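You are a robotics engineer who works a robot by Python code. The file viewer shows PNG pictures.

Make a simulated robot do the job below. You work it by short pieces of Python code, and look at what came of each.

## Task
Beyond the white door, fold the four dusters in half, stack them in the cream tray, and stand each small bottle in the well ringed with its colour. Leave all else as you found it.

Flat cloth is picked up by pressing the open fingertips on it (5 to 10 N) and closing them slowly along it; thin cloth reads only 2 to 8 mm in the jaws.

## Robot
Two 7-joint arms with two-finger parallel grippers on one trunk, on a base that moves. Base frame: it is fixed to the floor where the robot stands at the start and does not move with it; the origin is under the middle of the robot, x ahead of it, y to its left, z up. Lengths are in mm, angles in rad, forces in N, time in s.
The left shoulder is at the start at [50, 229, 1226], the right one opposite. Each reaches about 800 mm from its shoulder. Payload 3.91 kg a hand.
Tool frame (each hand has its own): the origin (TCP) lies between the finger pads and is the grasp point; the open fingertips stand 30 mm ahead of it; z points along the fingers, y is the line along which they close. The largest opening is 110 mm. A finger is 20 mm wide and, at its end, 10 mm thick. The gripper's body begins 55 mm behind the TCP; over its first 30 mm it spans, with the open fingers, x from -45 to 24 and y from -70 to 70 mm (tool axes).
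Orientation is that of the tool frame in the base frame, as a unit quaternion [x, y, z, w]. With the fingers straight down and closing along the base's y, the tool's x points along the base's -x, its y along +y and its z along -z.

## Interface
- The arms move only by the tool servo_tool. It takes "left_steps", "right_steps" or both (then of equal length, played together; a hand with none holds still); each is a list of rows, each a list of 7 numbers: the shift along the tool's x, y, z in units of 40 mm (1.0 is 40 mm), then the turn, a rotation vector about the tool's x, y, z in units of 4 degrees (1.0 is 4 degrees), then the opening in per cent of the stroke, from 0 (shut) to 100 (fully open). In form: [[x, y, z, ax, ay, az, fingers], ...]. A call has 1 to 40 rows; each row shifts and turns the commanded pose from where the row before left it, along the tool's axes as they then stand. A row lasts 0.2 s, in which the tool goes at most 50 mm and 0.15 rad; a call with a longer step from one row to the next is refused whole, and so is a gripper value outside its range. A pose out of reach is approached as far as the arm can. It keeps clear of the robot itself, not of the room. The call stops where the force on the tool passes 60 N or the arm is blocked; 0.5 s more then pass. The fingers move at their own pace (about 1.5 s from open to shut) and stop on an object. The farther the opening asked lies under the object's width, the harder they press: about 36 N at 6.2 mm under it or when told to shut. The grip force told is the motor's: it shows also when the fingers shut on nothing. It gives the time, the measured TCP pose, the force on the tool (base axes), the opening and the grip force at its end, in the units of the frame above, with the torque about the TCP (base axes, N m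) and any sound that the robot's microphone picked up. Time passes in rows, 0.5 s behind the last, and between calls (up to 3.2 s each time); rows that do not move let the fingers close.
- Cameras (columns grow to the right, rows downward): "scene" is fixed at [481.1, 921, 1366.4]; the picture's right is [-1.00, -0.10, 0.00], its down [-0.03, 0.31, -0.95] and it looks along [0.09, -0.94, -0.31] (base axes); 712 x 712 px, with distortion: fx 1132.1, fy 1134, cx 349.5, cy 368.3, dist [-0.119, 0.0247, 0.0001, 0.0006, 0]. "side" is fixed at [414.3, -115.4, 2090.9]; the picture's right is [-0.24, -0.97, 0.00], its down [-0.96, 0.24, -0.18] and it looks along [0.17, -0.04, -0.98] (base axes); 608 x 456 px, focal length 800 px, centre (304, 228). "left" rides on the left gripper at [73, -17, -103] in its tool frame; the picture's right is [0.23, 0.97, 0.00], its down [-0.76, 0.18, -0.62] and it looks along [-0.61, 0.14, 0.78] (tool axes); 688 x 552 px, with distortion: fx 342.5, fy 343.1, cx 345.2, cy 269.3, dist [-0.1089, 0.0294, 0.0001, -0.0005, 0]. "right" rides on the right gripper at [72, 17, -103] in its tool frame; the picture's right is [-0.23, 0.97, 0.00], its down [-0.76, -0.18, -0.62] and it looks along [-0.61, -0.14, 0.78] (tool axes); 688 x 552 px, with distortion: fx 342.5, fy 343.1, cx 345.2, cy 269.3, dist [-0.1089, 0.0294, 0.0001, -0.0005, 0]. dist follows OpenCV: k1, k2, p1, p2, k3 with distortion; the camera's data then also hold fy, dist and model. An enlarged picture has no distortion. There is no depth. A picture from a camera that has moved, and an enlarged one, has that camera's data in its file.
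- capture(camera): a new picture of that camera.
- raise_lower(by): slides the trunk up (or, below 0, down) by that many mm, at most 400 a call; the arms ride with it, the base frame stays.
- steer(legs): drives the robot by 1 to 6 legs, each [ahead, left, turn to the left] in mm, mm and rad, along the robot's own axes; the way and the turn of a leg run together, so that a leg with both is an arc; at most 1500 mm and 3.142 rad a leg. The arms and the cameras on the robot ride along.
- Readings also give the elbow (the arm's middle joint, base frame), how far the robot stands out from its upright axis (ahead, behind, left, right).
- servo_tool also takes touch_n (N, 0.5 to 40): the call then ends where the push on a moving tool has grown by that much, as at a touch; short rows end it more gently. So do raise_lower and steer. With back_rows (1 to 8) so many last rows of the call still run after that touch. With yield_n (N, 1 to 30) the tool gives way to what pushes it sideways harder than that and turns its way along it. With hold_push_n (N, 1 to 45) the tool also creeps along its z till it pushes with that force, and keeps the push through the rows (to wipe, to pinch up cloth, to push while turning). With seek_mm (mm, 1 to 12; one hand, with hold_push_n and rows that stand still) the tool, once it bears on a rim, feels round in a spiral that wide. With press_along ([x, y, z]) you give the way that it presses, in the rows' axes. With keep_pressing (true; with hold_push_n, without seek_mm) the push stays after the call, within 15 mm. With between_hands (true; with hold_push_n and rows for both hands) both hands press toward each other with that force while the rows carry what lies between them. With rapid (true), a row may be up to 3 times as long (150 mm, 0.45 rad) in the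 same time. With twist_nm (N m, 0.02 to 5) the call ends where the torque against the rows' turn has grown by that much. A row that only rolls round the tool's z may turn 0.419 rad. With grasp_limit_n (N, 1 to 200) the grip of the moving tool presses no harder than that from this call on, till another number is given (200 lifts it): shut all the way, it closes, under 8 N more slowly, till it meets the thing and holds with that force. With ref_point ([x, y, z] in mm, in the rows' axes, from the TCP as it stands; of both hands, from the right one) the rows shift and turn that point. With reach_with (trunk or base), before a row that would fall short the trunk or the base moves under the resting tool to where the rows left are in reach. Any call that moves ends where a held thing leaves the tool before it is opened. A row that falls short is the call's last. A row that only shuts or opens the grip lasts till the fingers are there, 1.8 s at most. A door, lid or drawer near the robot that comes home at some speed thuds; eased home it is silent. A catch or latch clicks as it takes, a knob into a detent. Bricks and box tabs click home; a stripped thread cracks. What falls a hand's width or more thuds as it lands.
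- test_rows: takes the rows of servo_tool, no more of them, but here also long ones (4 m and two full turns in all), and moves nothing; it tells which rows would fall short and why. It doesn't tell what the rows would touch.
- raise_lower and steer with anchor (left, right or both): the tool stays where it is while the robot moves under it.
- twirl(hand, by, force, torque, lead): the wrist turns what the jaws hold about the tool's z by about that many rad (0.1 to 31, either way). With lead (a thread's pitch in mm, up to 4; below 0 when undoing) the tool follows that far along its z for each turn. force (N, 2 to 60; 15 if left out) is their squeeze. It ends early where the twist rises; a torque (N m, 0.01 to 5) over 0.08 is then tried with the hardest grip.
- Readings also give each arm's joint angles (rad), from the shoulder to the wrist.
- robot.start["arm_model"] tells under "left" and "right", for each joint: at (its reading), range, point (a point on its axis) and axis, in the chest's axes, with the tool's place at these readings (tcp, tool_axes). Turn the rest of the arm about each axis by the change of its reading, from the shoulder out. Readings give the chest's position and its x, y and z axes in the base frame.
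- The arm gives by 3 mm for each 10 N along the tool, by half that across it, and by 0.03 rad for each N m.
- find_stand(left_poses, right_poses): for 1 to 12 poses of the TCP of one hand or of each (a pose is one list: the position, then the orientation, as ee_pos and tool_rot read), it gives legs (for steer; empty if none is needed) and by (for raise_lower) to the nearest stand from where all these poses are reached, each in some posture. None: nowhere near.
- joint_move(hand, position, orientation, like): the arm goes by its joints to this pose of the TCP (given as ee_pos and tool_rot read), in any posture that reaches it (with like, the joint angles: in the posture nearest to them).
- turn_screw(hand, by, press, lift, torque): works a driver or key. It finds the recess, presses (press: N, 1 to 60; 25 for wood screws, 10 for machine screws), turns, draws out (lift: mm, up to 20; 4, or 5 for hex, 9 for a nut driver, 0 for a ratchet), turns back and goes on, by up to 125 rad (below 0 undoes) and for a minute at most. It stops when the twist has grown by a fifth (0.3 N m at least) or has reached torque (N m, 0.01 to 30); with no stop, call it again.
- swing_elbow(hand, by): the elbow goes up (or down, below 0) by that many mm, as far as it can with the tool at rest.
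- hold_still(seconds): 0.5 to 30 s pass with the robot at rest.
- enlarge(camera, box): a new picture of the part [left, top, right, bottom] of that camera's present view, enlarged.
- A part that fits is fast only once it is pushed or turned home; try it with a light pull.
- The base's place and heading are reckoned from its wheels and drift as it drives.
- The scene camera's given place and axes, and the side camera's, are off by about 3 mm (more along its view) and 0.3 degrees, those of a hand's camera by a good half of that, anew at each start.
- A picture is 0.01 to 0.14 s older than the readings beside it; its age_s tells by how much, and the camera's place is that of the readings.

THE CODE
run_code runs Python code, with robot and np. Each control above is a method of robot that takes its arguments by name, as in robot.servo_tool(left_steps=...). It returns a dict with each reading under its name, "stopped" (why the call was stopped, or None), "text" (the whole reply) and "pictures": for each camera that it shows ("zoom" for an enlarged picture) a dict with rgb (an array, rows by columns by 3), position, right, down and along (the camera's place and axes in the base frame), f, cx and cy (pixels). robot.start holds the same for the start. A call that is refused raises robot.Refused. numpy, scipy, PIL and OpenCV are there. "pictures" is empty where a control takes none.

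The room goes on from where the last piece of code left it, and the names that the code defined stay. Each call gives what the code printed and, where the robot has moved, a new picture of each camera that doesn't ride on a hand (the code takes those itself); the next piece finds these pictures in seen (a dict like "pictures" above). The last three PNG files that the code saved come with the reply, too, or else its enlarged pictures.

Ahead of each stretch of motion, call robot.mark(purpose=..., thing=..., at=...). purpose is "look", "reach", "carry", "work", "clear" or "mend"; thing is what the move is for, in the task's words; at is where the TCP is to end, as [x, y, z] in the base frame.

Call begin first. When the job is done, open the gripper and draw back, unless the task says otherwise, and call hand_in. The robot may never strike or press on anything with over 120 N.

Request:
begin()

```text
The code runs in /workdir/runs/start0.
time_s: 0.0
left_ee_pos: [480.6, 103.2, 1094.5]
left_tool_rot: [-0.002, 1.0, 0.004, -0.002]
left_wrist_force: [0.0, 0.0, 0.0]
left_torque: [0.0, 0.0, 0.0]
left_opening: 110.0
left_gripper_force: 0.1
left_joint angles: [1.723, 0.501, -1.593, 1.602, -1.436, 1.625, -2.037]
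left_elbow: [327.9, 360.2, 1268.0]
right_ee_pos: [382.4, -296.2, 1096.6]
right_tool_rot: [0.001, 1.0, 0.002, 0.004]
right_wrist_force: [0.0, 0.0, 0.0]
right_torque: [0.0, 0.0, 0.0]
right_opening: 110.0
right_gripper_force: 0.0
right_joint angles: [-0.365, 2.513, 0.166, 2.079, 2.295, -0.925, 0.529]
right_elbow: [159.1, -409.3, 1455.0]
trunk travel left (down, up): [-446.0, 57.0]
robot x, y, heading: [-0.0, -0.7, 0.0]
stands out: [530.0, 300.0, 420.0, 480.0]
chest position: [-0.1, -0.0, 1226.0]
chest axes: [[1.0, 0.0, 0.0], [0.0, 1.0, 0.0], [0.0, 0.0, 1.0]]
at 0 s; pictures: scene, side
```

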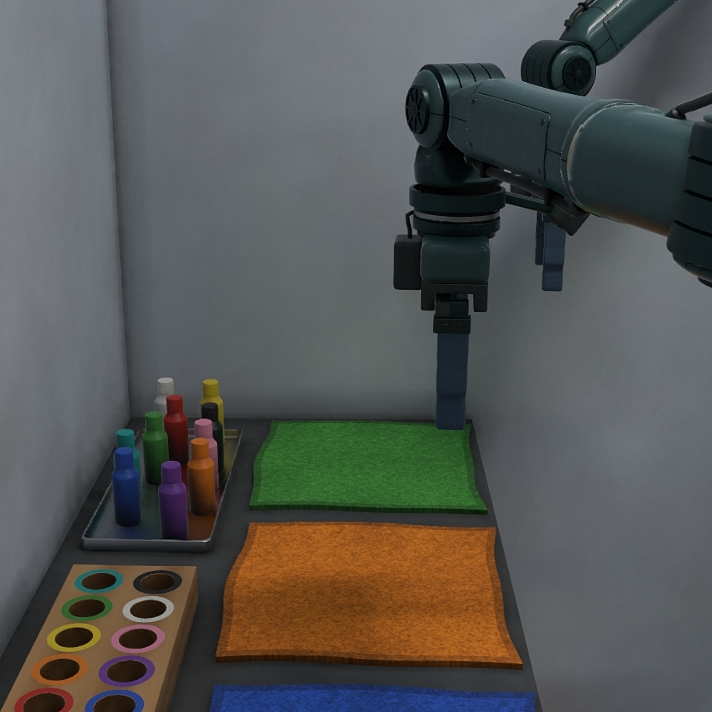

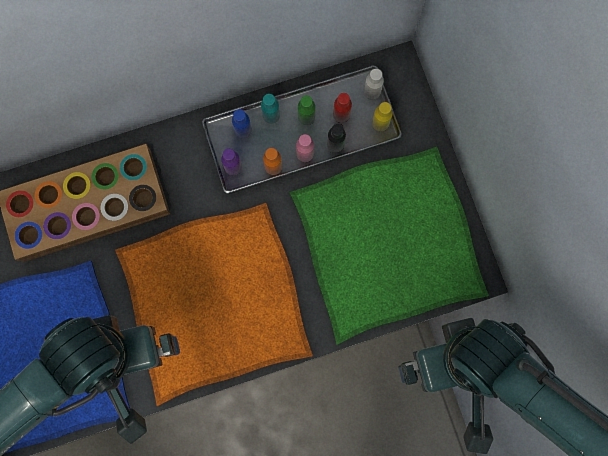

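```python
import numpy as np, cv2, json
from PIL import Image
print({k:(v if k not in('pictures','arm_model') else '...') for k,v in robot.start.items()})
print(robot.start['arm_model'])
for c in ['left','right']:
    r=robot.capture(camera=c)
    p=r['pictures'][c]
    print({k:v for k,v in p.items() if k!='rgb'})
    Image.fromarray(p['rgb']).save(f'{c}.png')
print([m for m in dir(robot) if not m.startswith('_')])
```

```text
{'stopped': None, 'text': 'time_s: 0.0\nleft_ee_pos: [480.6, 103.2, 1094.5]\nleft_tool_rot: [-0.002, 1.0, 0.004, -0.002]\nleft_wrist_force: [0.0, 0.0, 0.0]\nleft_torque: [0.0, 0.0, 0.0]\nleft_opening: 110.0\nleft_gripper_force: 0.1\nleft_joint angles: [1.723, 0.501, -1.593, 1.602, -1.436, 1.625, -2.037]\nleft_elbow: [327.9, 360.2, 1268.0]\nright_ee_pos: [382.4, -296.2, 1096.6]\nright_tool_rot: [0.001, 1.0, 0.002, 0.004]\nright_wrist_force: [0.0, 0.0, 0.0]\nright_torque: [0.0, 0.0, 0.0]\nright_opening: 110.0\nright_gripper_force: 0.0\nright_joint angles: [-0.365, 2.513, 0.166, 2.079, 2.295, -0.925, 0.529]\nright_elbow: [159.1, -409.3, 1455.0]\ntrunk travel left (down, up): [-446.0, 57.0]\nrobot x, y, heading: [-0.0, -0.7, 0.0]\nstands out: [530.0, 300.0, 420.0, 480.0]\nchest position: [-0.1, -0.0, 1226.0]\nchest axes: [[1.0, 0.0, 0.0], [0.0, 1.0, 0.0], [0.0, 0.0, 1.0]]', 'time_s': 0.0, 'left_ee_pos': [480.6, 103.2, 1094.5], 'left_tool_rot': [-0.002, 1.0, 0.004, -0.002], 'left_wrist_force': [0.0, 0.0, 0.0], 'left_torque': [0.0, 0.0, 0.0], 'left_opening': 110.0, 'left_gripper_force': 0.1, 'left_joint angles': [1.723, 0.501, -1.593, 1.602, -1.436, 1.625, -2.037], 'left_elbow': [327.9, 360.2, 1268.0], 'right_ee_pos': [382.4, -296.2, 1096.6], 'right_tool_rot': [0.001, 1.0, 0.002, 0.004], 'right_wrist_force': [0.0, 0.0, 0.0], 'right_torque': [0.0, 0.0,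 0.0], 'right_opening': 110.0, 'right_gripper_force': 0.0, 'right_joint angles': [-0.365, 2.513, 0.166, 2.079, 2.295, -0.925, 0.529], 'right_elbow': [159.1, -409.3, 1455.0], 'trunk travel left (down, up)': [-446.0, 57.0], 'robot x, y, heading': [-0.0, -0.7, 0.0], 'stands out': [530.0, 300.0, 420.0, 480.0], 'chest position': [-0.1, -0.0, 1226.0], 'chest axes': [[1.0, 0.0, 0.0], [0.0, 1.0, 0.0], [0.0, 0.0, 1.0]], 'pictures': '...', 'arm_model': '...'}
{'left': {'at': [1.72212, 0.50091, -1.59314, 1.60151, -1.43588, 1.62455, -2.03628], 'range': [[-1.15192, 2.96706], [-0.40143, 2.56563], [-2.56563, 2.56563], [0.03491, 2.51327], [-2.86234, 2.86234], [-2.00713, 2.00713], [-3.00197, 3.00197]], 'point': [[50.0, 164.6, 0.0], [50.0, 229.0, 0.0], [130.6, 273.7, 12.3], [328.4, 360.3, 42.0], [389.3, 283.8, 49.1], [481.3, 102.0, 58.6], [481.1, 102.4, 3.6]], 'axis': [[0.0, -1.0, 0.0], [-0.1508, 0.0, 0.9886], [-0.8671, -0.4802, -0.1323], [0.1402, 0.0196, -0.9899], [-0.4511, 0.8913, -0.0463], [0.8922, 0.4516, -0.0006], [0.0039, -0.0064, 1.0]], 'slides': [False, False, False, False, False, False, False], 'tcp': [480.6, 103.2, -131.4], 'tool_axes': [[-1.0, -0.003, 0.0038], [-0.003, 1.0, 0.0064], [-0.0039, 0.0064, -1.0]]}, 'right': {'at': [-0.3653, 2.51275, 0.16598, 2.07939, 2.29458, -0.92485, 0.52918], 'range': [[-1.15192, 2.96706], [-0.40143, 2.56563], [-2.56563, 2.56563], [0.03491, 2.51327], [-2.86234, 2.86234], [-2.00713, 2.00713], [-3.00197, 3.00197]], 'point': [[50.0, -164.6, 0.0], [50.0, -229.0, 0.0], [76.9, -283.7, 70.2], [158.7, -408.7, 228.9], [239.7, -378.9, 182.3], [381.3, -296.7, 60.7], [381.7, -296.5, 5.7]], 'axis': [[0.0, -1.0, 0.0], [-0.934, 0.0, 0.3573], [0.289, -0.5882, 0.7553], [0.0529, 0.7976, 0.6009], [0.6941, 0.4032, -0.5963], [0.5029, -0.8644, 0.0009], [0.0066, 0.0028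, -1.0]], 'slides': [False, False, False, False, False, False, False], 'tcp': [382.5, -296.2, -129.3], 'tool_axes': [[-1.0, 0.0023, -0.0066], [0.0023, 1.0, 0.0028], [0.0066, 0.0028, -1.0]]}}
{'position': array([ 408.6,   84.2, 1198.9]), 'right': array([-0.2304,  0.973 ,  0.0057]), 'down': array([0.7633, 0.1771, 0.6213]), 'along': array([ 0.6035,  0.1476, -0.7836]), 'f': 342.5, 'cx': 345.2, 'cy': 269.3, 'fy': 343.1, 'dist': array([-1.089e-01,  2.940e-02,  1.000e-04, -5.000e-04,  0.000e+00]), 'model': 'radial', 'age_s': 0.035}
{'position': array([ 310.1, -278.7, 1199.3]), 'right': array([0.2293, 0.9733, 0.0031]), 'down': array([ 0.757 , -0.1803,  0.628 ]), 'along': array([ 0.6118, -0.1417, -0.7781]), 'f': 342.5, 'cx': 345.2, 'cy': 269.3, 'fy': 343.1, 'dist': array([-1.089e-01,  2.940e-02,  1.000e-04, -5.000e-04,  0.000e+00]), 'model': 'radial', 'age_s': 0.046}
['Refused', 'start']
at 0 s; pictures: left.png, right.png
```

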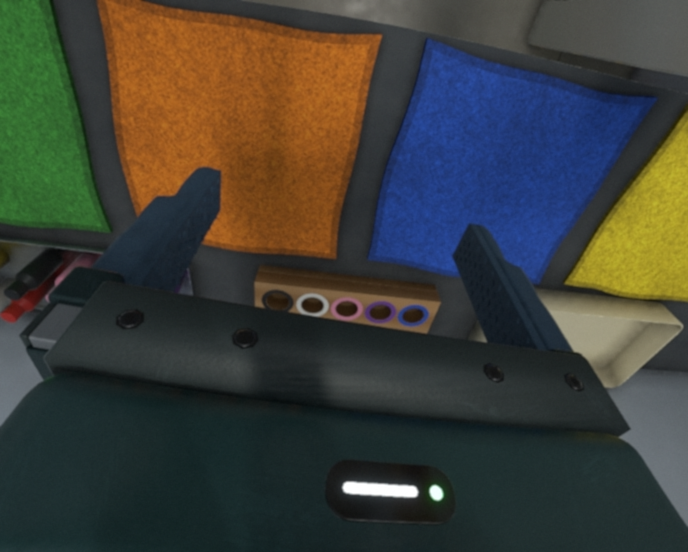

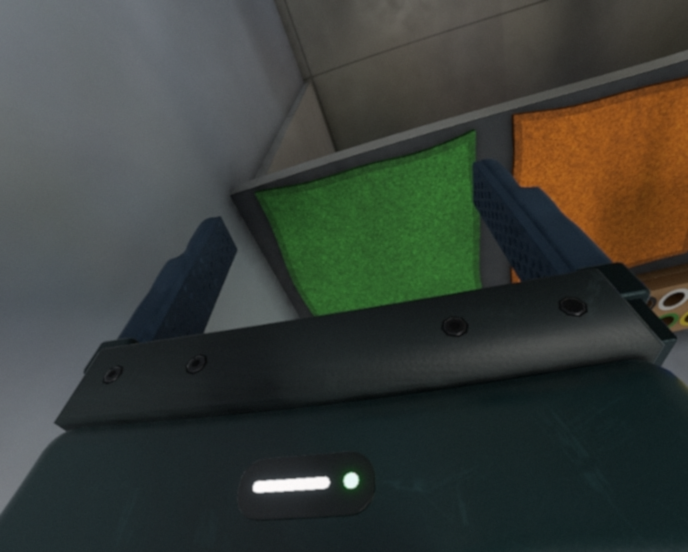

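```python
def save(p,name,scale=1):
    im=Image.fromarray(p['rgb'])
    if scale!=1: im=im.resize((int(im.width*scale),int(im.height*scale)),Image.LANCZOS)
    im.save(name)
def info(p): return {k:v for k,v in p.items() if k!='rgb'}
S0=robot.capture(camera='side')['pictures']['side']
C0=robot.capture(camera='scene')['pictures']['scene']
print(info(S0)); print(info(C0))
z1=robot.enlarge(camera='side',box=[190,50,420,210])['pictures']['zoom']; print(info(z1),z1['rgb'].shape); save(z1,'z1.png')
z2=robot.enlarge(camera='side',box=[0,130,190,275])['pictures']['zoom']; print(info(z2),z2['rgb'].shape); save(z2,'z2.png')
z3=robot.enlarge(camera='scene',box=[60,360,270,570])['pictures']['zoom']; print(info(z3),z3['rgb'].shape); save(z3,'z3.png')
```

```text
{'position': array([ 414.3, -115.4, 2090.9]), 'right': array([-0.2393, -0.9709,  0.    ]), 'down': array([-0.9558,  0.2356, -0.1759]), 'along': array([ 0.1708, -0.0421, -0.9844]), 'f': 799.6, 'cx': 304.0, 'cy': 228.0, 'age_s': 0.016}
{'position': array([ 481.1,  921. , 1366.4]), 'right': array([-0.9953, -0.0969,  0.    ]), 'down': array([-0.0304,  0.3126, -0.9494]), 'along': array([ 0.092 , -0.9449, -0.3141]), 'f': 1132.1, 'cx': 349.5, 'cy': 368.3, 'fy': 1134.0, 'dist': array([-1.19e-01,  2.47e-02,  1.00e-04,  6.00e-04,  0.00e+00]), 'model': 'radial', 'age_s': 0.023}
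{'position': array([ 414.3, -115.4, 2090.9]), 'right': array([-0.2393, -0.9709,  0.    ]), 'down': array([-0.9558,  0.2356, -0.1759]), 'along': array([ 0.1708, -0.0421, -0.9844]), 'f': 2113.7, 'cx': 301.4, 'cy': 487.1, 'age_s': 0.016} (456, 608, 3)
{'position': array([ 414.3, -115.4, 2090.9]), 'right': array([-0.2393, -0.9709,  0.    ]), 'down': array([-0.9558,  0.2356, -0.1759]), 'along': array([ 0.1708, -0.0421, -0.9844]), 'f': 2514.5, 'cx': 956.0, 'cy': 308.2, 'age_s': 0.016} (456, 608, 3)
{'position': array([ 481.1,  921. , 1366.4]), 'right': array([-0.9953, -0.0969,  0.    ]), 'down': array([-0.0304,  0.3126, -0.9494]), 'along': array([ 0.092 , -0.9449, -0.3141]), 'f': 3774.7, 'cx': 977.1, 'cy': 30.2, 'age_s': 0.023} (712, 712, 3)
at 0 s; pictures: z1.png, z2.png, z3.png
```

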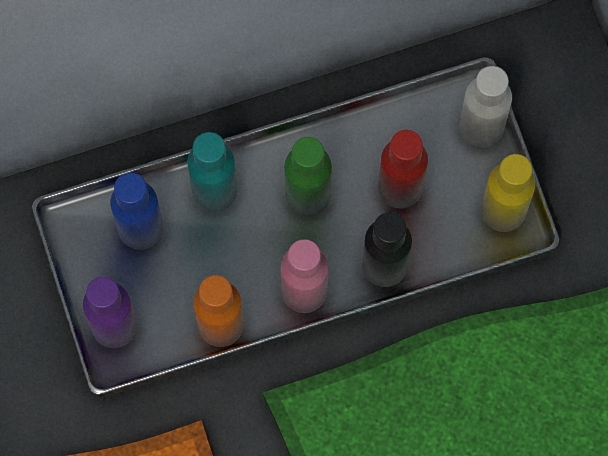

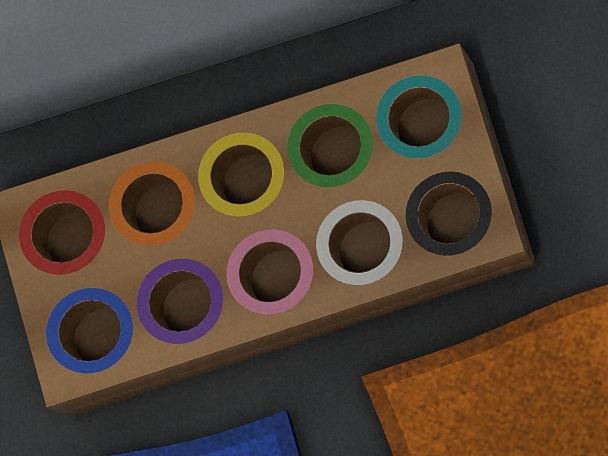

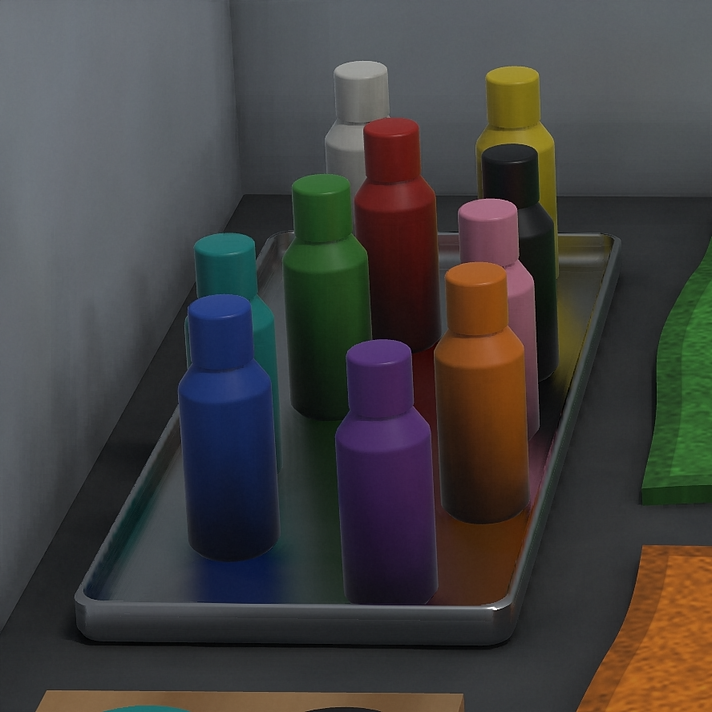

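```python
from scipy.spatial.transform import Rotation as Rot
def ray(p,u,v):
    fy=p.get('fy',p['f'])
    if 'dist' in p and p['dist'] is not None:
        K=np.array([[p['f'],0,p['cx']],[0,fy,p['cy']],[0,0,1.]])
        q=cv2.undistortPointsIter(np.array([[[u,v]]],float),K,np.array(p['dist'],float),None,None,(3,100,1e-9))[0,0]
    else: q=np.array([(u-p['cx'])/p['f'],(v-p['cy'])/fy])
    d=q[0]*np.array(p['right'])+q[1]*np.array(p['down'])+np.array(p['along'])
    return np.array(p['position'],float),d/np.linalg.norm(d)
def onz(p,u,v,z):
    o,d=ray(p,u,v); return o+d*(z-o[2])/d[2]
def tri(*obs):
    A=np.zeros((3,3));b=np.zeros(3);rs=[]
    for p,u,v in obs:
        o,d=ray(p,u,v);M=np.eye(3)-np.outer(d,d);A+=M;b+=M@o;rs.append((o,M))
    x=np.linalg.solve(A,b)
    return x,[round(float(np.linalg.norm(M@(x-o))),1) for o,M in rs]
def proj(p,X):
    X=np.atleast_2d(np.array(X,float))-p['position']
    x=X@p['right'];y=X@p['down'];z=X@p['along'];x=x/z;y=y/z
    if 'dist' in p and p['dist'] is not None:
        k1,k2,p1,p2,k3=p['dist'];r2=x*x+y*y;s=1+k1*r2+k2*r2*r2+k3*r2**3
        x,y=x*s+2*p1*x*y+p2*(r2+2*x*x),y*s+p1*(r2+2*y*y)+2*p2*x*y
    return np.stack([p['cx']+p['f']*x,p['cy']+p.get('fy',p['f'])*y],1)
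np.set_printoptions(precision=1,suppress=True,linewidth=160)
tops={'purple':((103,294),(379,349)),'blue':((131,187),(220,304)),'teal':((209,148),(225,242)),'orange':((216,291),(476,271)),'pink':((304,255),(488,207)),'green':((308,153),(321,182)),'black':((390,226),(510,151)),'red':((407,145),(391,126)),'white':((492,81),(361,69)),'yellow':((516,170),(513,74))}
for k,(a,b) in tops.items():
    print(k,*tri((z1,*a),(z3,*b)))
print('corners')
for a,b in [((292,193),(251,508)),((337,343),(486,511)),((438,149),(272,421)),((488,297),(471,421)),((267,204),(250,522)),((311,356),(495,528)),((117,251),(217,657)),((158,405),(522,665)),((91,262),(215,686))]:
    print(*tri((S0,*a),(C0,*b)))
z4=robot.enlarge(camera='scene',box=[0,540,220,712])['pictures']['zoom']; save(z4,'z4.png')
z5=robot.enlarge(camera='scene',box=[200,400,550,712])['pictures']['zoom']; save(z5,'z5.png')
z6=robot.enlarge(camera='side',box=[100,130,520,420])['pictures']['zoom']; save(z6,'z6.png')
```

```text
purple [753.5 -82.1 928. ] [2.1, 2.1]
blue [ 810.8 -111.9  927.9] [1.5, 1.5]
teal [ 823.1 -160.7  928.3] [1.9, 1.9]
orange [ 739.2 -144.9  928.2] [1.6, 1.6]
pink [ 747.5 -198.5  928.7] [1.4, 1.4]
green [ 806.5 -215.2  928.7] [2.0, 2.0]
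black [ 751.9 -250.4  929. ] [1.0, 1.0]
red [ 797.4 -271.8  928.4] [1.7, 1.7]
white [ 822.8 -329.1  928.8] [1.5, 1.5]
yellow [ 767.5 -328.8  928.9] [1.5, 1.5]
corners
[ 691.4 -163.6  845.1] [1.2, 1.2]
[ 442.9 -174.8  847.9] [0.3, 0.3]
[ 706.4 -407.8  850.5] [3.2, 3.2]
[ 456.6 -418.3  856.3] [1.2, 1.2]
[ 683.5 -120.6  849.6] [2.2, 2.2]
[ 433.9 -131.2  849.8] [0.3, 0.3]
[667.1 126.1 846.1] [2.1, 2.1]
[417.6 112.6 845.5] [0.3, 0.3]
[659.7 169.  847. ] [2.2, 2.2]
at 0 s; pictures: z4.png, z5.png, z6.png
```

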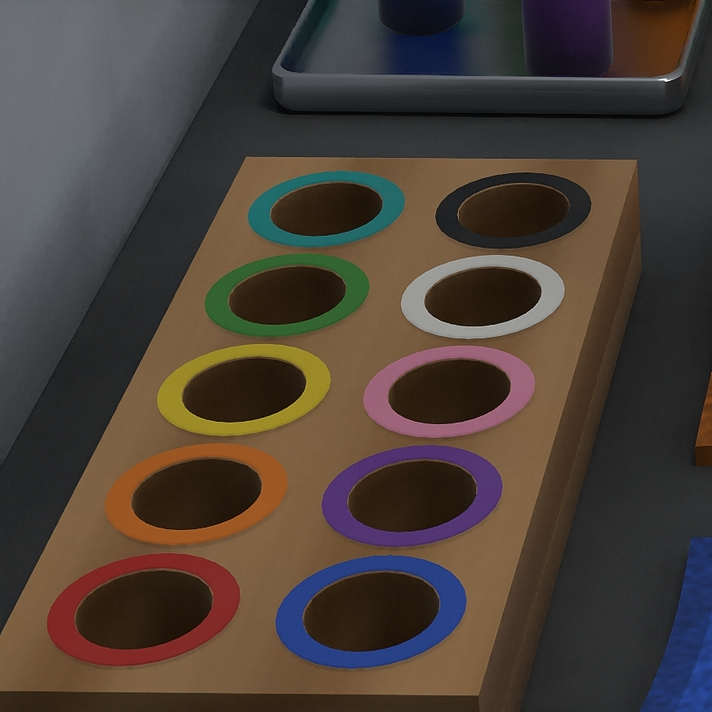

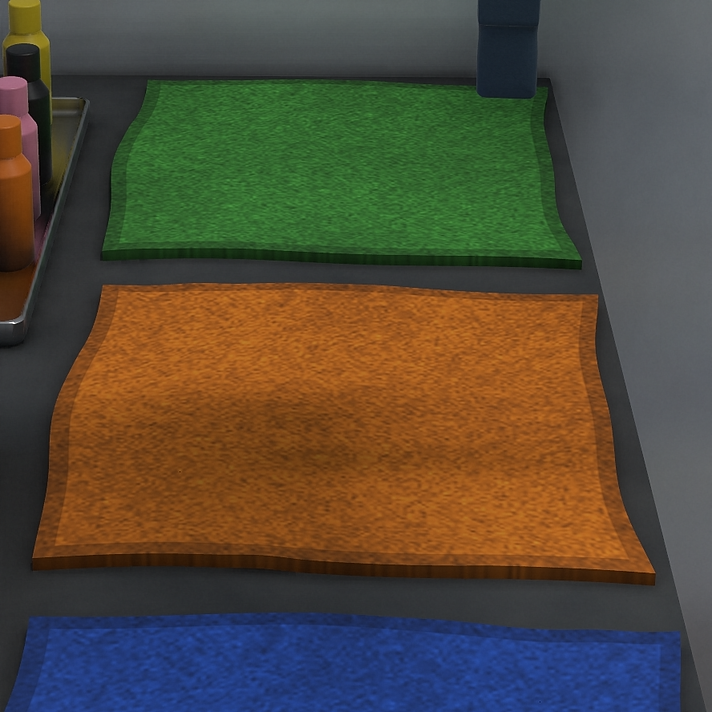

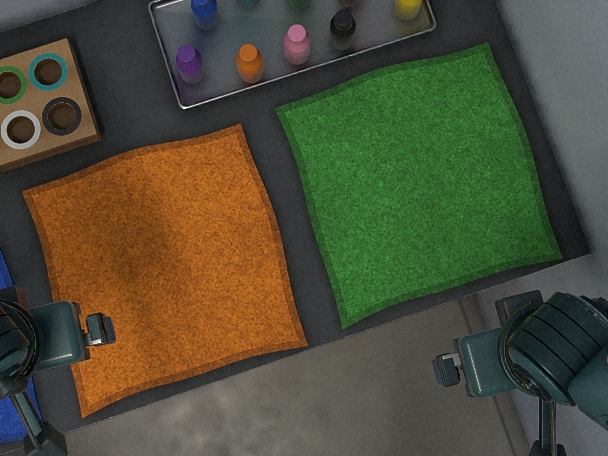

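```python
from PIL import ImageDraw
def ortho(p,z,xr=(350,950),yr=(-520,900),s=1.0,grid=50,name=None):
    xs=np.arange(xr[1],xr[0],-1/s); ys=np.arange(yr[1],yr[0],-1/s)
    X,Y=np.meshgrid(xs,ys,indexing='ij')
    P=np.stack([X.ravel(),Y.ravel(),np.full(X.size,z)],1)
    uv=proj(p,P)
    d=P-p['position']; zz=d@p['along']; rr=np.hypot(d@p['right'],d@p['down'])/np.maximum(zz,1e-6)
    uv[(zz<=0)|(rr>1.7)]=-100
    im=cv2.remap(p['rgb'],uv[:,0].reshape(X.shape).astype('f4'),uv[:,1].reshape(X.shape).astype('f4'),cv2.INTER_CUBIC)
    raw=im.copy()
    if name:
        I=Image.fromarray(im);D=ImageDraw.Draw(I,'RGBA')
        for x in range(int(np.ceil(xr[0]/grid)*grid),int(xr[1]),grid):
            v=(xr[1]-x)*s;D.line([(0,v),(I.width,v)],fill=(255,255,255,70));D.text((2,v-10),str(x),fill=(255,255,0,255))
        for y in range(int(np.ceil(yr[0]/grid)*grid),int(yr[1]),grid):
            u=(yr[1]-y)*s;D.line([(u,0),(u,I.height)],fill=(255,255,255,70));D.text((u+2,2),str(y),fill=(255,255,0,255))
        I.save(name)
    return raw
L0=robot.capture(camera='left')['pictures']['left']
R0=robot.capture(camera='right')['pictures']['right']
ortho(L0,847,name='o1.png');ortho(S0,847,name='o2.png')
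z7=robot.enlarge(camera='left',box=[440,200,688,400])['pictures']['zoom']; save(z7,'z7.png');print(info(z7))
wells={'teal':((419,117),(326,209)),'green':((330,145),(287,294)),'yellow':((241,174),(244,389)),'orange':((152,203),(197,493)),'red':((62,232),(144,608)),'black':((448,213),(513,209)),'white':((359,242),(483,296)),'pink':((270,271),(449,391)),'purple':((180,301),(412,495)),'blue':((90,330),(371,611))}
for k,(a,b) in wells.items():
    print(k,*tri((z2,*a),(z4,*b)))
```

```text
{'position': array([ 408.6,   84.2, 1198.9]), 'right': array([-0.2,  1. ,  0. ]), 'down': array([0.8, 0.2, 0.6]), 'along': array([ 0.6,  0.1, -0.8]), 'f': 830.6, 'cx': -232.1, 'cy': 191.2, 'age_s': 0.035}
teal [784.   68.9 878.6] [1.9, 1.9]
green [780.4 114.6 878.7] [1.7, 1.7]
yellow [776.6 160.4 878.2] [1.8, 1.8]
orange [772.8 206.  877.9] [1.8, 1.8]
red [769.1 251.8 877.7] [1.8, 1.8]
black [732.3  64.7 879.2] [1.6, 1.6]
white [728.6 110.3 878.6] [1.5, 1.5]
pink [725.  155.8 878. ] [1.5, 1.5]
purple [721.  201.6 877.8] [1.7, 1.7]
blue [717.4 247.2 877.3] [1.6, 1.6]
at 0 s; pictures: o1.png, o2.png, z7.png
```

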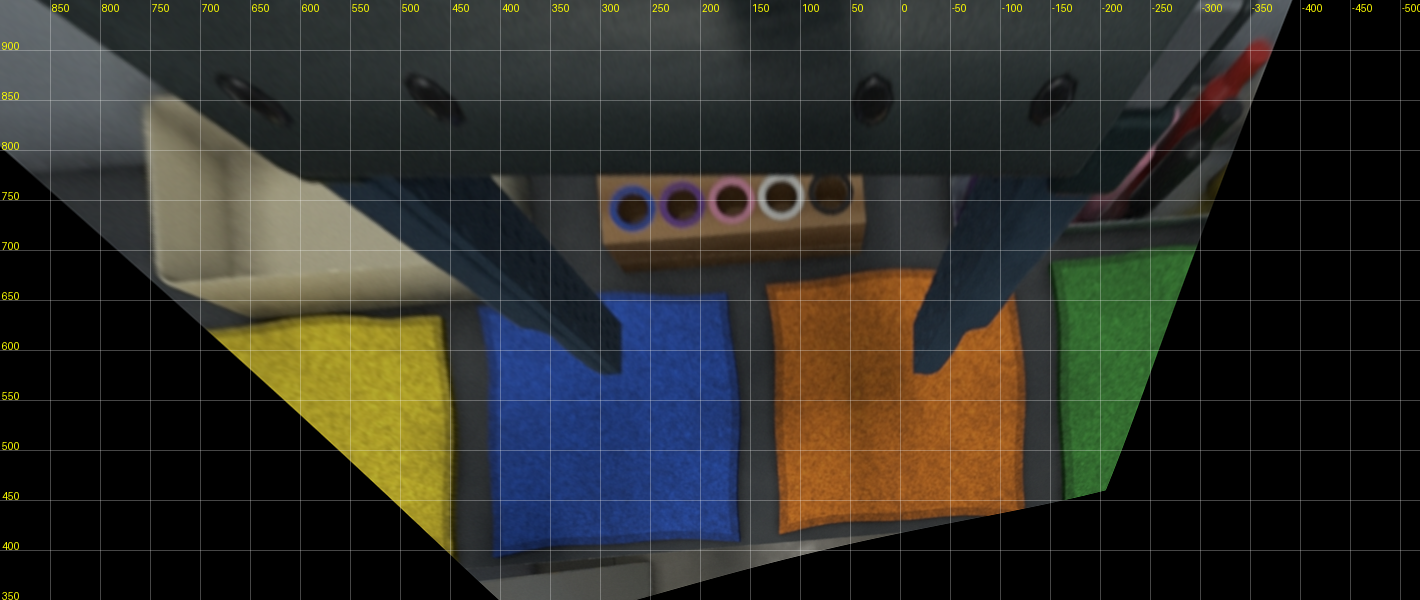

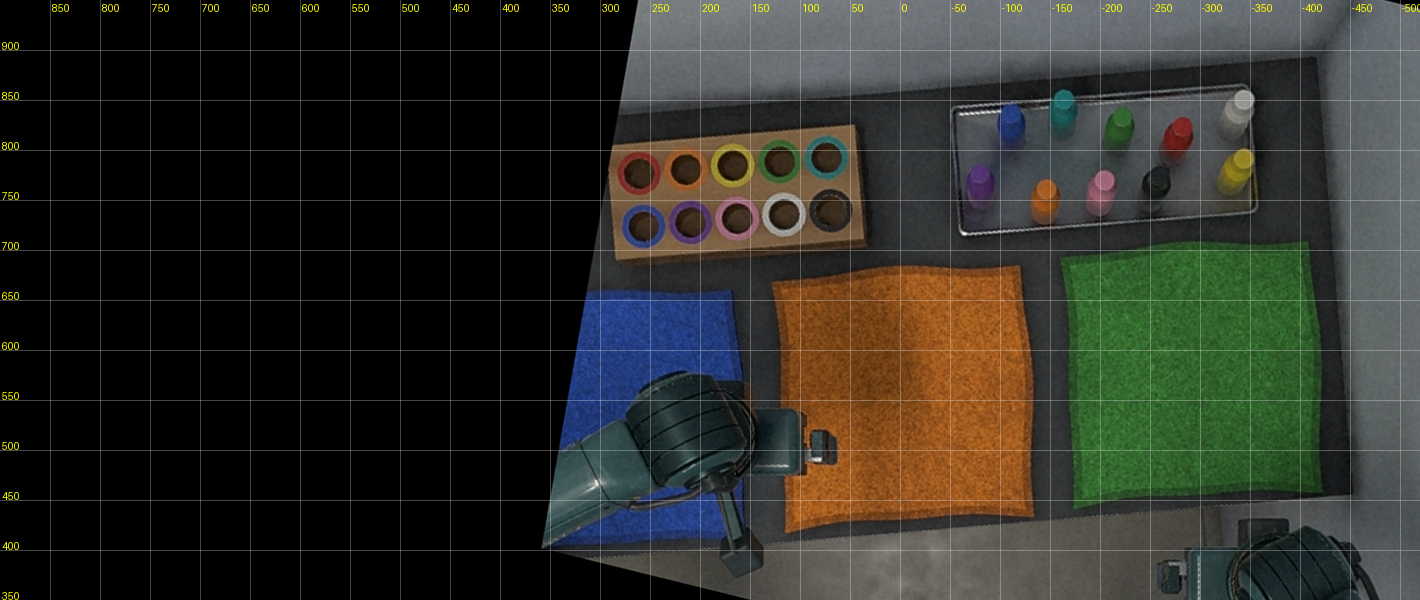

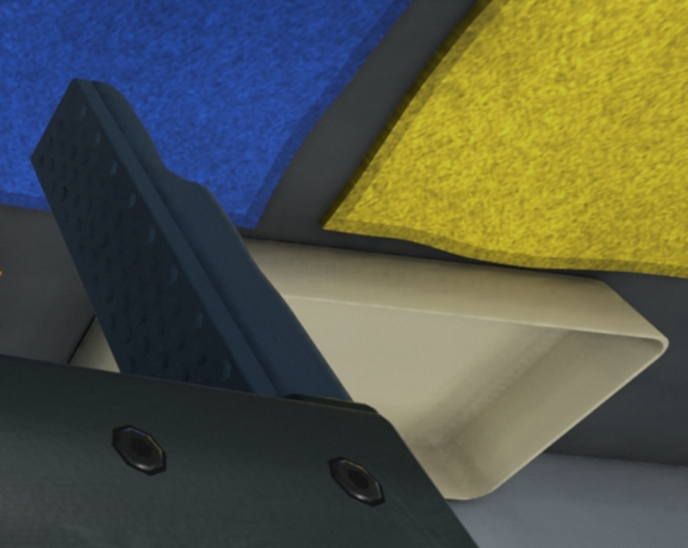

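```python
a=robot.enlarge(camera='left',box=[400,0,688,160])['pictures']['zoom']; 
def bright(p,g=0.6):
    q=dict(p); q['rgb']=(255*(p['rgb']/255.)**g).astype('uint8'); return q
save(bright(a),'a.png')
b=robot.enlarge(camera='right',box=[150,0,520,280])['pictures']['zoom']; save(bright(b),'b.png')
c=robot.enlarge(camera='side',box=[340,230,608,456])['pictures']['zoom']; save(bright(c),'c.png')
for z in (0,200,300,400,800): print(z,onz(L0,530,45,z),onz(L0,545,0,z),onz(L0,688,75,z))
print(onz(R0,308,80,0),onz(R0,280,0,0),onz(R0,560,0,0),onz(R0,335,150,0))
print(onz(S0,413,41,842),onz(S0,508,292,842),onz(S0,0,171,842),onz(S0,140,408,842))
```

```text
0 [342.  663.7   0. ] [225.9 647.7   0. ] [ 271.2 1233.1    0. ]
200 [353.1 567.  200. ] [256.4 553.7 200. ] [ 294.1 1041.4  200. ]
300 [358.6 518.7 300. ] [271.6 506.7 300. ] [305.6 945.6 300. ]
400 [364.2 470.4 400. ] [286.9 459.7 400. ] [317.  849.8 400. ]
800 [386.4 277.  800. ] [347.8 271.7 800. ] [362.9 466.5 800. ]
[ 472.4 -434.8    0. ] [ 245.6 -451.4    0. ] [416.6 345.    0. ] [ 715.8 -407.7    0. ]
[ 893.2 -419.3  842. ] [ 455.9 -454.3  842. ] [838.3 283.3 842. ] [420.1 140.8 842. ]
at 0 s; pictures: a.png, b.png, c.png
```

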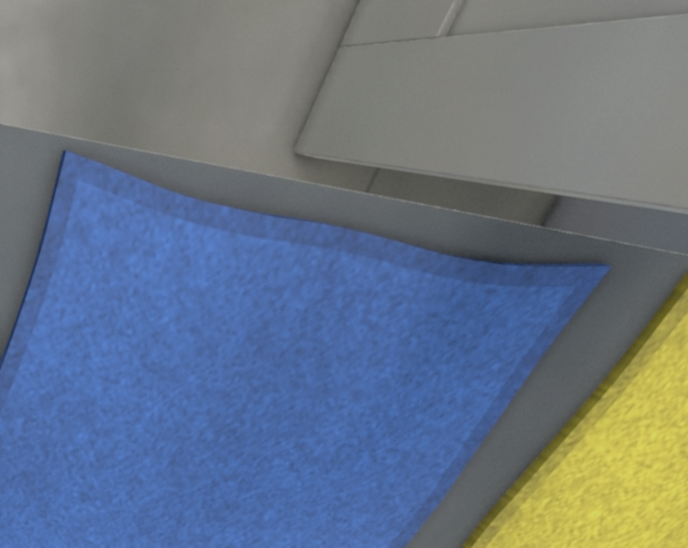

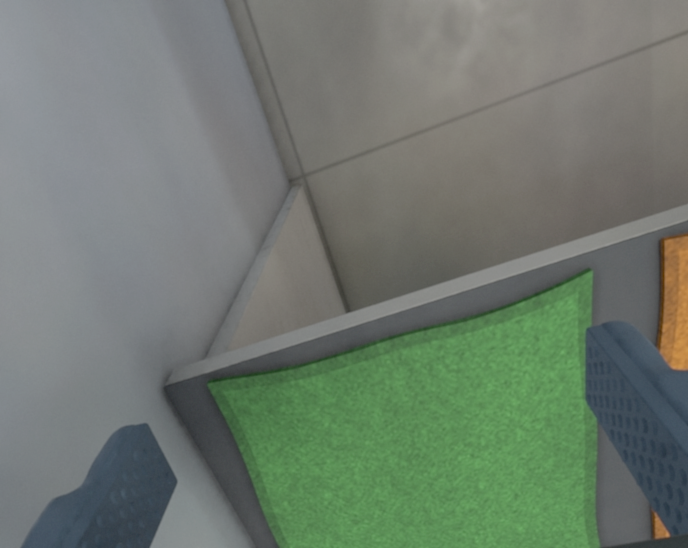

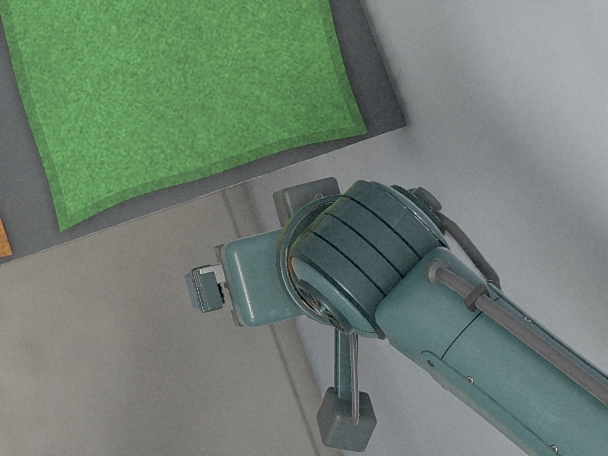

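```python
print('right wall',onz(b,225,0,0),onz(b,290,180,0),onz(c,247,185,0),onz(c,320,400,0))
print('tile',onz(b,243,0,0),onz(b,303,178,0),onz(c,225,192,0),onz(c,315,456,0))
print('door',onz(a,295,153,10),onz(a,355,0,10),onz(a,338,46,10))
print('left wall',onz(a,555,198,0),onz(a,543,222,0),'tile',onz(a,377,170,0),onz(a,367,190,0))
ortho(bright(S0),0,xr=(0,700),yr=(-700,700),name='o1.png')
ortho(bright(L0),0,xr=(100,700),yr=(-100,1300),name='o2.png')
```

```text
right wall [ 211.2 -470.1    0. ] [ 467.1 -447.1    0. ] [ 458.8 -461.6    0. ] [ 176.8 -479.2    0. ]
tile [ 217.6 -443.1    0. ] [ 469.5 -423.3    0. ] [ 456.9 -431.7    0. ] [ 112.7 -454.4    0. ]
door [341.5 646.7  10. ] [188.9 630.2  10. ] [231.3 636.1  10. ]
left wall [ 302.6 1038.3    0. ] [ 330.9 1044.5    0. ] tile [331.9 772.7   0. ] [355.3 774.    0. ]
at 0 s; pictures: o1.png, o2.png
```

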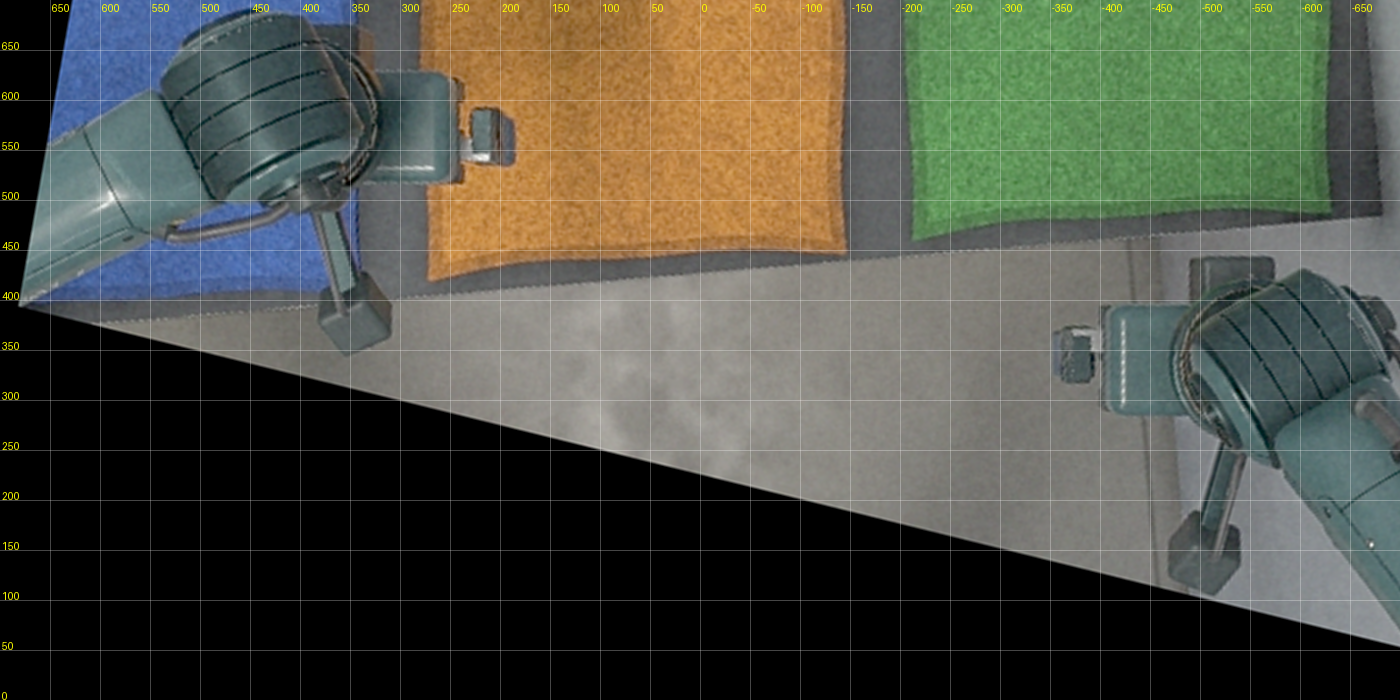

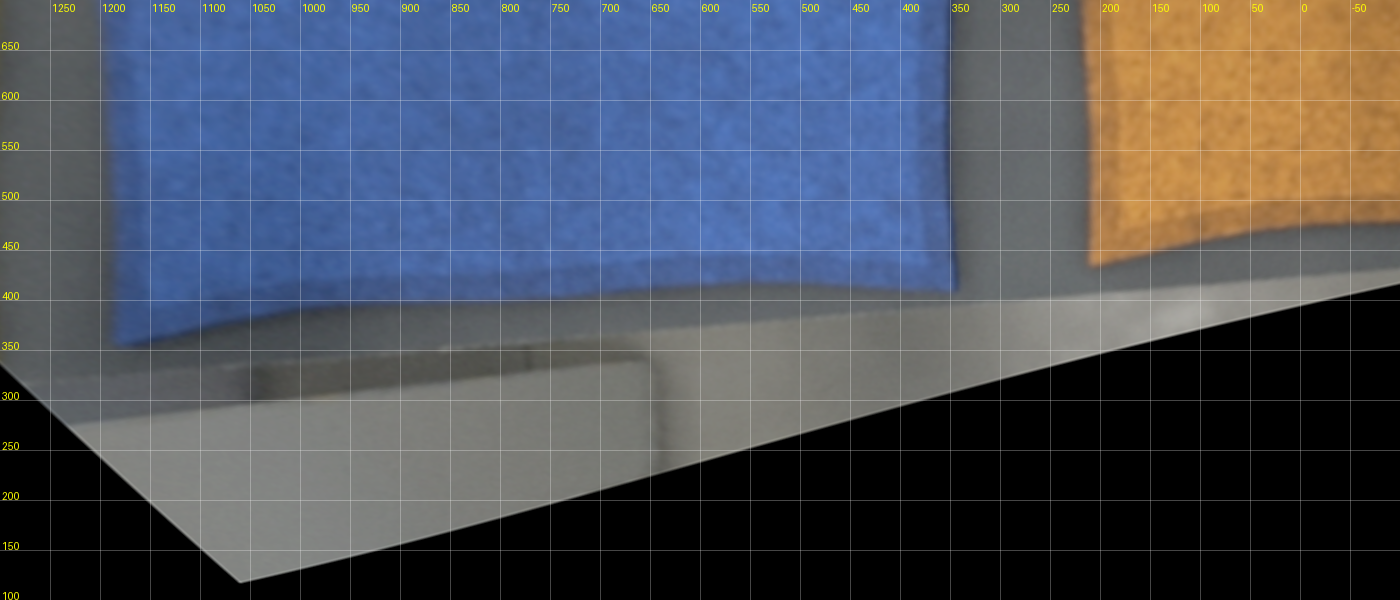

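```python
from scipy.optimize import least_squares
AM=robot.start['arm_model']
def fk(h,q):
    m=AM[h]; R=np.eye(3); t=np.zeros(3); pts=[]
    for i in range(7):
        p=np.array(m['point'][i]); ax=np.array(m['axis'][i]); ax=ax/np.linalg.norm(ax)
        pts.append(R@p+t)
        Ri=Rot.from_rotvec(ax*(q[i]-m['at'][i])).as_matrix()
        t=R@(p-Ri@p)+t; R=R@Ri
    T=R@np.array(m['tool_axes']).T
    return R@np.array(m['tcp'])+t,T,np.array(pts)
for h in('left','right'):
    p,T,pts=fk(h,np.zeros(7)); print(h,p,T.round(2),pts,sep='\n')
t=robot.test_rows(left_steps=[[0,0,1,0,0,5,100]]); print(t)
print(robot.find_stand(left_poses=[[715,610,880,0.707,0.707,0,0]],right_poses=[[730,410,880,0.707,0.707,0,0]]))
```

```text
left
[  50.2  228.9 -800. ]
[[-1.  0.  0.]
 [ 0.  1. -0.]
 [-0. -0. -1.]]
[[  50.   164.6    0. ]
 [  50.   229.     0. ]
 [  50.   229.1  -93. ]
 [  70.1  229.  -310. ]
 [  50.2  229.  -406. ]
 [  50.1  229.  -610. ]
 [  50.2  229.  -665. ]]
right
[  50.  -229.1 -800. ]
[[-1.  0.  0.]
 [ 0.  1.  0.]
 [-0. -0. -1.]]
[[  50.  -164.6    0. ]
 [  50.  -229.     0. ]
 [  50.  -229.   -93. ]
 [  70.  -229.  -310. ]
 [  50.  -229.  -406. ]
 [  50.  -229.1 -610. ]
 [  50.1 -229.1 -665. ]]
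{'stopped': None, 'text': 'every row is in reach', 'every row is in reach': '', 'pictures': {}}
{'stopped': None, 'text': 'legs: [[225.0, 300.0, 0.0], [0.0, 0.0, 0.262]]\nby: -100.0', 'legs': [[225.0, 300.0, 0.0], [0.0, 0.0, 0.262]], 'by': -100.0, 'pictures': {}}
at 0 s; pictures: scene, side
```

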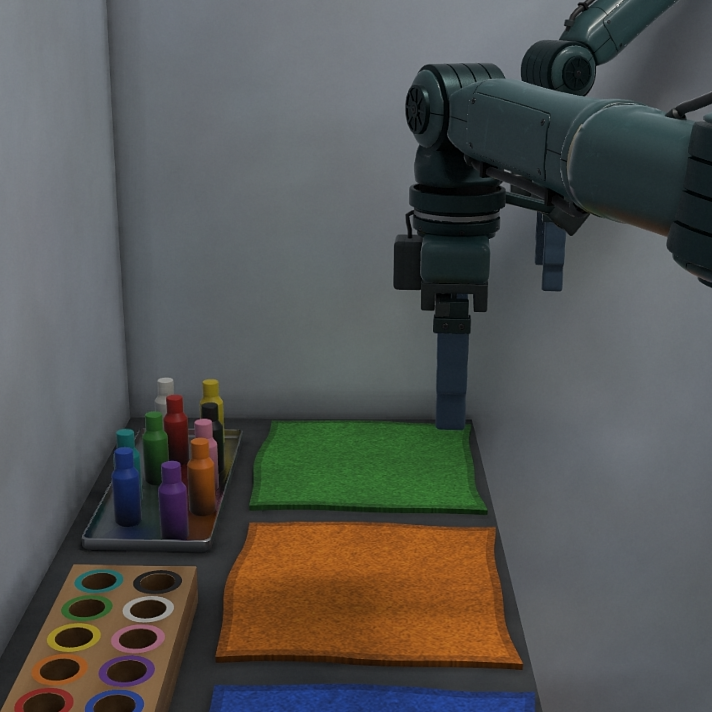

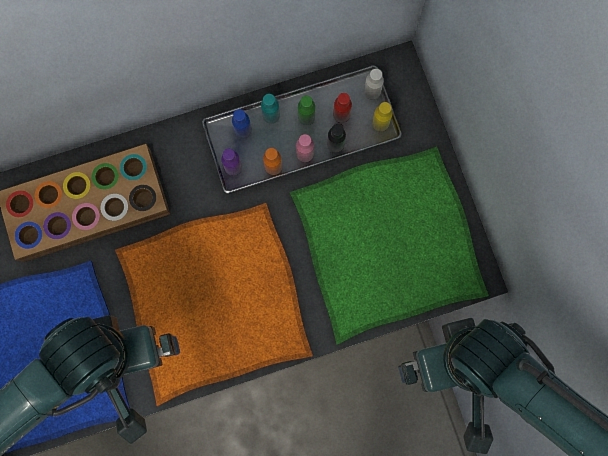

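```python
TH=0.080
def Rz(a): return Rot.from_euler('z',a).as_matrix()
def Ry(a): return Rot.from_euler('y',a).as_matrix()
def Rx(a): return Rot.from_euler('x',a).as_matrix()
RW=Rz(TH)
def W(p): return RW@np.array(p,float)      # room -> base
def U(p): return np.array(p,float)@RW      # base -> room
def toolR(camdeg,tilt=0,side=0):
    # room frame; camdeg: heading of tool x; tilt: fingers lean forward (+u); side: fingers lean to +v
    a=np.radians(camdeg); x=np.array([np.cos(a),np.sin(a),0]); z=np.array([0,0,-1.]); y=np.cross(z,x)
    return Rx(np.radians(side))@Ry(-np.radians(tilt))@np.stack([x,y,z],1)
LIM=np.array(AM['left']['range'])
Z0={h:fk(h,np.zeros(7)) for h in('left','right')}
AX0={}
for h in('left','right'):
    ax=[]
    for i in range(7):
        q=np.zeros(7);q[i]=0.1
        ax.append(np.round(Rot.from_matrix(fk(h,q)[1]@Z0[h][1].T).as_rotvec()/0.1))
    AX0[h]=np.array(ax)
print(AX0)
def rot(ax,a):
    c,s=np.cos(a),np.sin(a);K=np.array([[0,-ax[2],ax[1]],[ax[2],0,-ax[0]],[-ax[1],ax[0],0]]);return np.eye(3)+s*K+(1-c)*K@K
def fk2(h,q):
    s=1 if h=='left' else -1; A=AX0[h]; S=np.array([50,229*s,0.])
    R=rot(A[0],q[0])@rot(A[1],q[1])@rot(A[2],q[2]); E=S+R@np.array([20,0,-310.])
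    R=R@rot(A[3],q[3]); Wr=E+R@np.array([-20,0,-300.])
    R=R@rot(A[4],q[4])@rot(A[5],q[5])@rot(A[6],q[6])@np.diag([-1,1,-1.])
    return Wr+R[:,2]*190,R,S,E,Wr
def ik_all(h,p,R,sws=np.radians(np.arange(-90,181,10))):
    # chest frame; swivel 0 = elbow down, +90 = outward
    s=1 if h=='left' else -1; A=AX0[h]; S=np.array([50,229*s,0.]); Wr=p-R[:,2]*190
    d=Wr-S; D=np.linalg.norm(d); l1=np.hypot(20,310); l2=np.hypot(20,300)
    if D>609.5: return []
    n=d/D; dn=np.array([0,0,-1.]); dn=dn-n*(dn@n); dn/=np.linalg.norm(dn); o=np.cross(n,dn)*s
    a=(D*D+l1*l1-l2*l2)/(2*D); r=np.sqrt(max(l1*l1-a*a,0))
    q4=np.arccos(np.clip((D*D-l1*l1-l2*l2)/(2*l1*l2),-1,1))+np.arctan(20/310)+np.arctan(20/300)
    e0=np.array([20,0,-310.]); w0=e0+rot(A[3],q4)@np.array([-20,0,-300.])
    def fr(a,b):
        a=a/np.linalg.norm(a);c=np.cross(a,b);c/=np.linalg.norm(c);return np.stack([a,c,np.cross(a,c)],1)
    out=[]
    for sw in sws:
        E=n*a+r*(np.cos(sw)*dn+np.sin(sw)*o)
        R3=fr(d,E)@fr(w0,e0).T
        e=Rot.from_matrix(R3).as_euler('YXZ'); q123=[e[0]*A[0][1],e[1]*A[1][0],e[2]*A[2][2]]
        Rw=(R3@rot(A[3],q4)).T@R@np.diag([-1,1,-1.])
        seq='ZYZ' if abs(A[5][1])>.5 else 'ZXZ'; k=1 if seq=='ZYZ' else 0
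        e=Rot.from_matrix(Rw).as_euler(seq)
        for e2 in (e,np.array([e[0]+np.pi,-e[1],e[2]+np.pi])):
            e2=(e2+np.pi)%(2*np.pi)-np.pi
            q=np.array(q123+[q4,e2[0]*A[4][2],e2[1]*A[5][k],e2[2]*A[6][2]])
            m=min((q-LIM[:,0]).min(),(LIM[:,1]-q).min())
            out.append(dict(sw=np.degrees(sw),q=q,m=m,E=S+E,Wr=Wr,D=D))
    return out
for h in('left','right'):
    q=np.array(AM[h]['at']); print(fk2(h,q)[0],AM[h]['tcp'],fk2(h,q)[3])
p,R,*_=fk2('left',AM['left']['at'])
for s in ik_all('left',p,R,np.radians([0,45,90])): print(s['sw'],np.round(s['q'],2).tolist(),round(s['m'],2),s['E'],np.abs(fk2('left',s['q'])[0]-p).max())
```

```text
{'left': array([[ 0., -1., -0.],
       [ 1., -0.,  0.],
       [-0.,  0.,  1.],
       [ 0., -1.,  0.],
       [-0., -0.,  1.],
       [ 0., -1.,  0.],
       [-0.,  0.,  1.]]), 'right': array([[ 0., -1.,  0.],
       [-1.,  0.,  0.],
       [-0., -0., -1.],
       [-0., -1.,  0.],
       [ 0.,  0., -1.],
       [-0., -1., -0.],
       [ 0.,  0., -1.]])}
[ 480.6  103.2 -131.5] [480.6, 103.2, -131.4] [328.4 360.3  42. ]
[ 382.6 -296.2 -129.3] [382.5, -296.2, -129.3] [ 158.7 -408.7  228.9]
0.0 [0.9, -0.23, -0.18, 1.6, -0.01, -2.52, 0.28] -0.52 [ 297.4  156.2 -173.1] 1.7053025658242404e-13
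0.0 [0.9, -0.23, -0.18, 1.6, 3.13, 2.52, -2.86] -0.52 [ 297.4  156.2 -173.1] 1.1368683772161603e-13
45.0 [1.14, 0.27, -0.75, 1.6, 1.07, -2.22, 0.99] -0.21 [ 330.9  297.4 -113.6] 9.947598300641403e-14
45.0 [1.14, 0.27, -0.75, 1.6, -2.07, 2.22, -2.15] -0.21 [ 330.9  297.4 -113.6] 5.684341886080802e-14
90.0 [1.68, 0.5, -1.53, 1.6, 1.67, -1.67, 1.11] 0.34 [329.9 360.2  30.1] 1.7053025658242404e-13
90.0 [1.68, 0.5, -1.53, 1.6, -1.48, 1.67, -2.03] 0.34 [329.9 360.2  30.1] 1.7053025658242404e-13
at 0 s; pictures: none, as the robot has not moved
```

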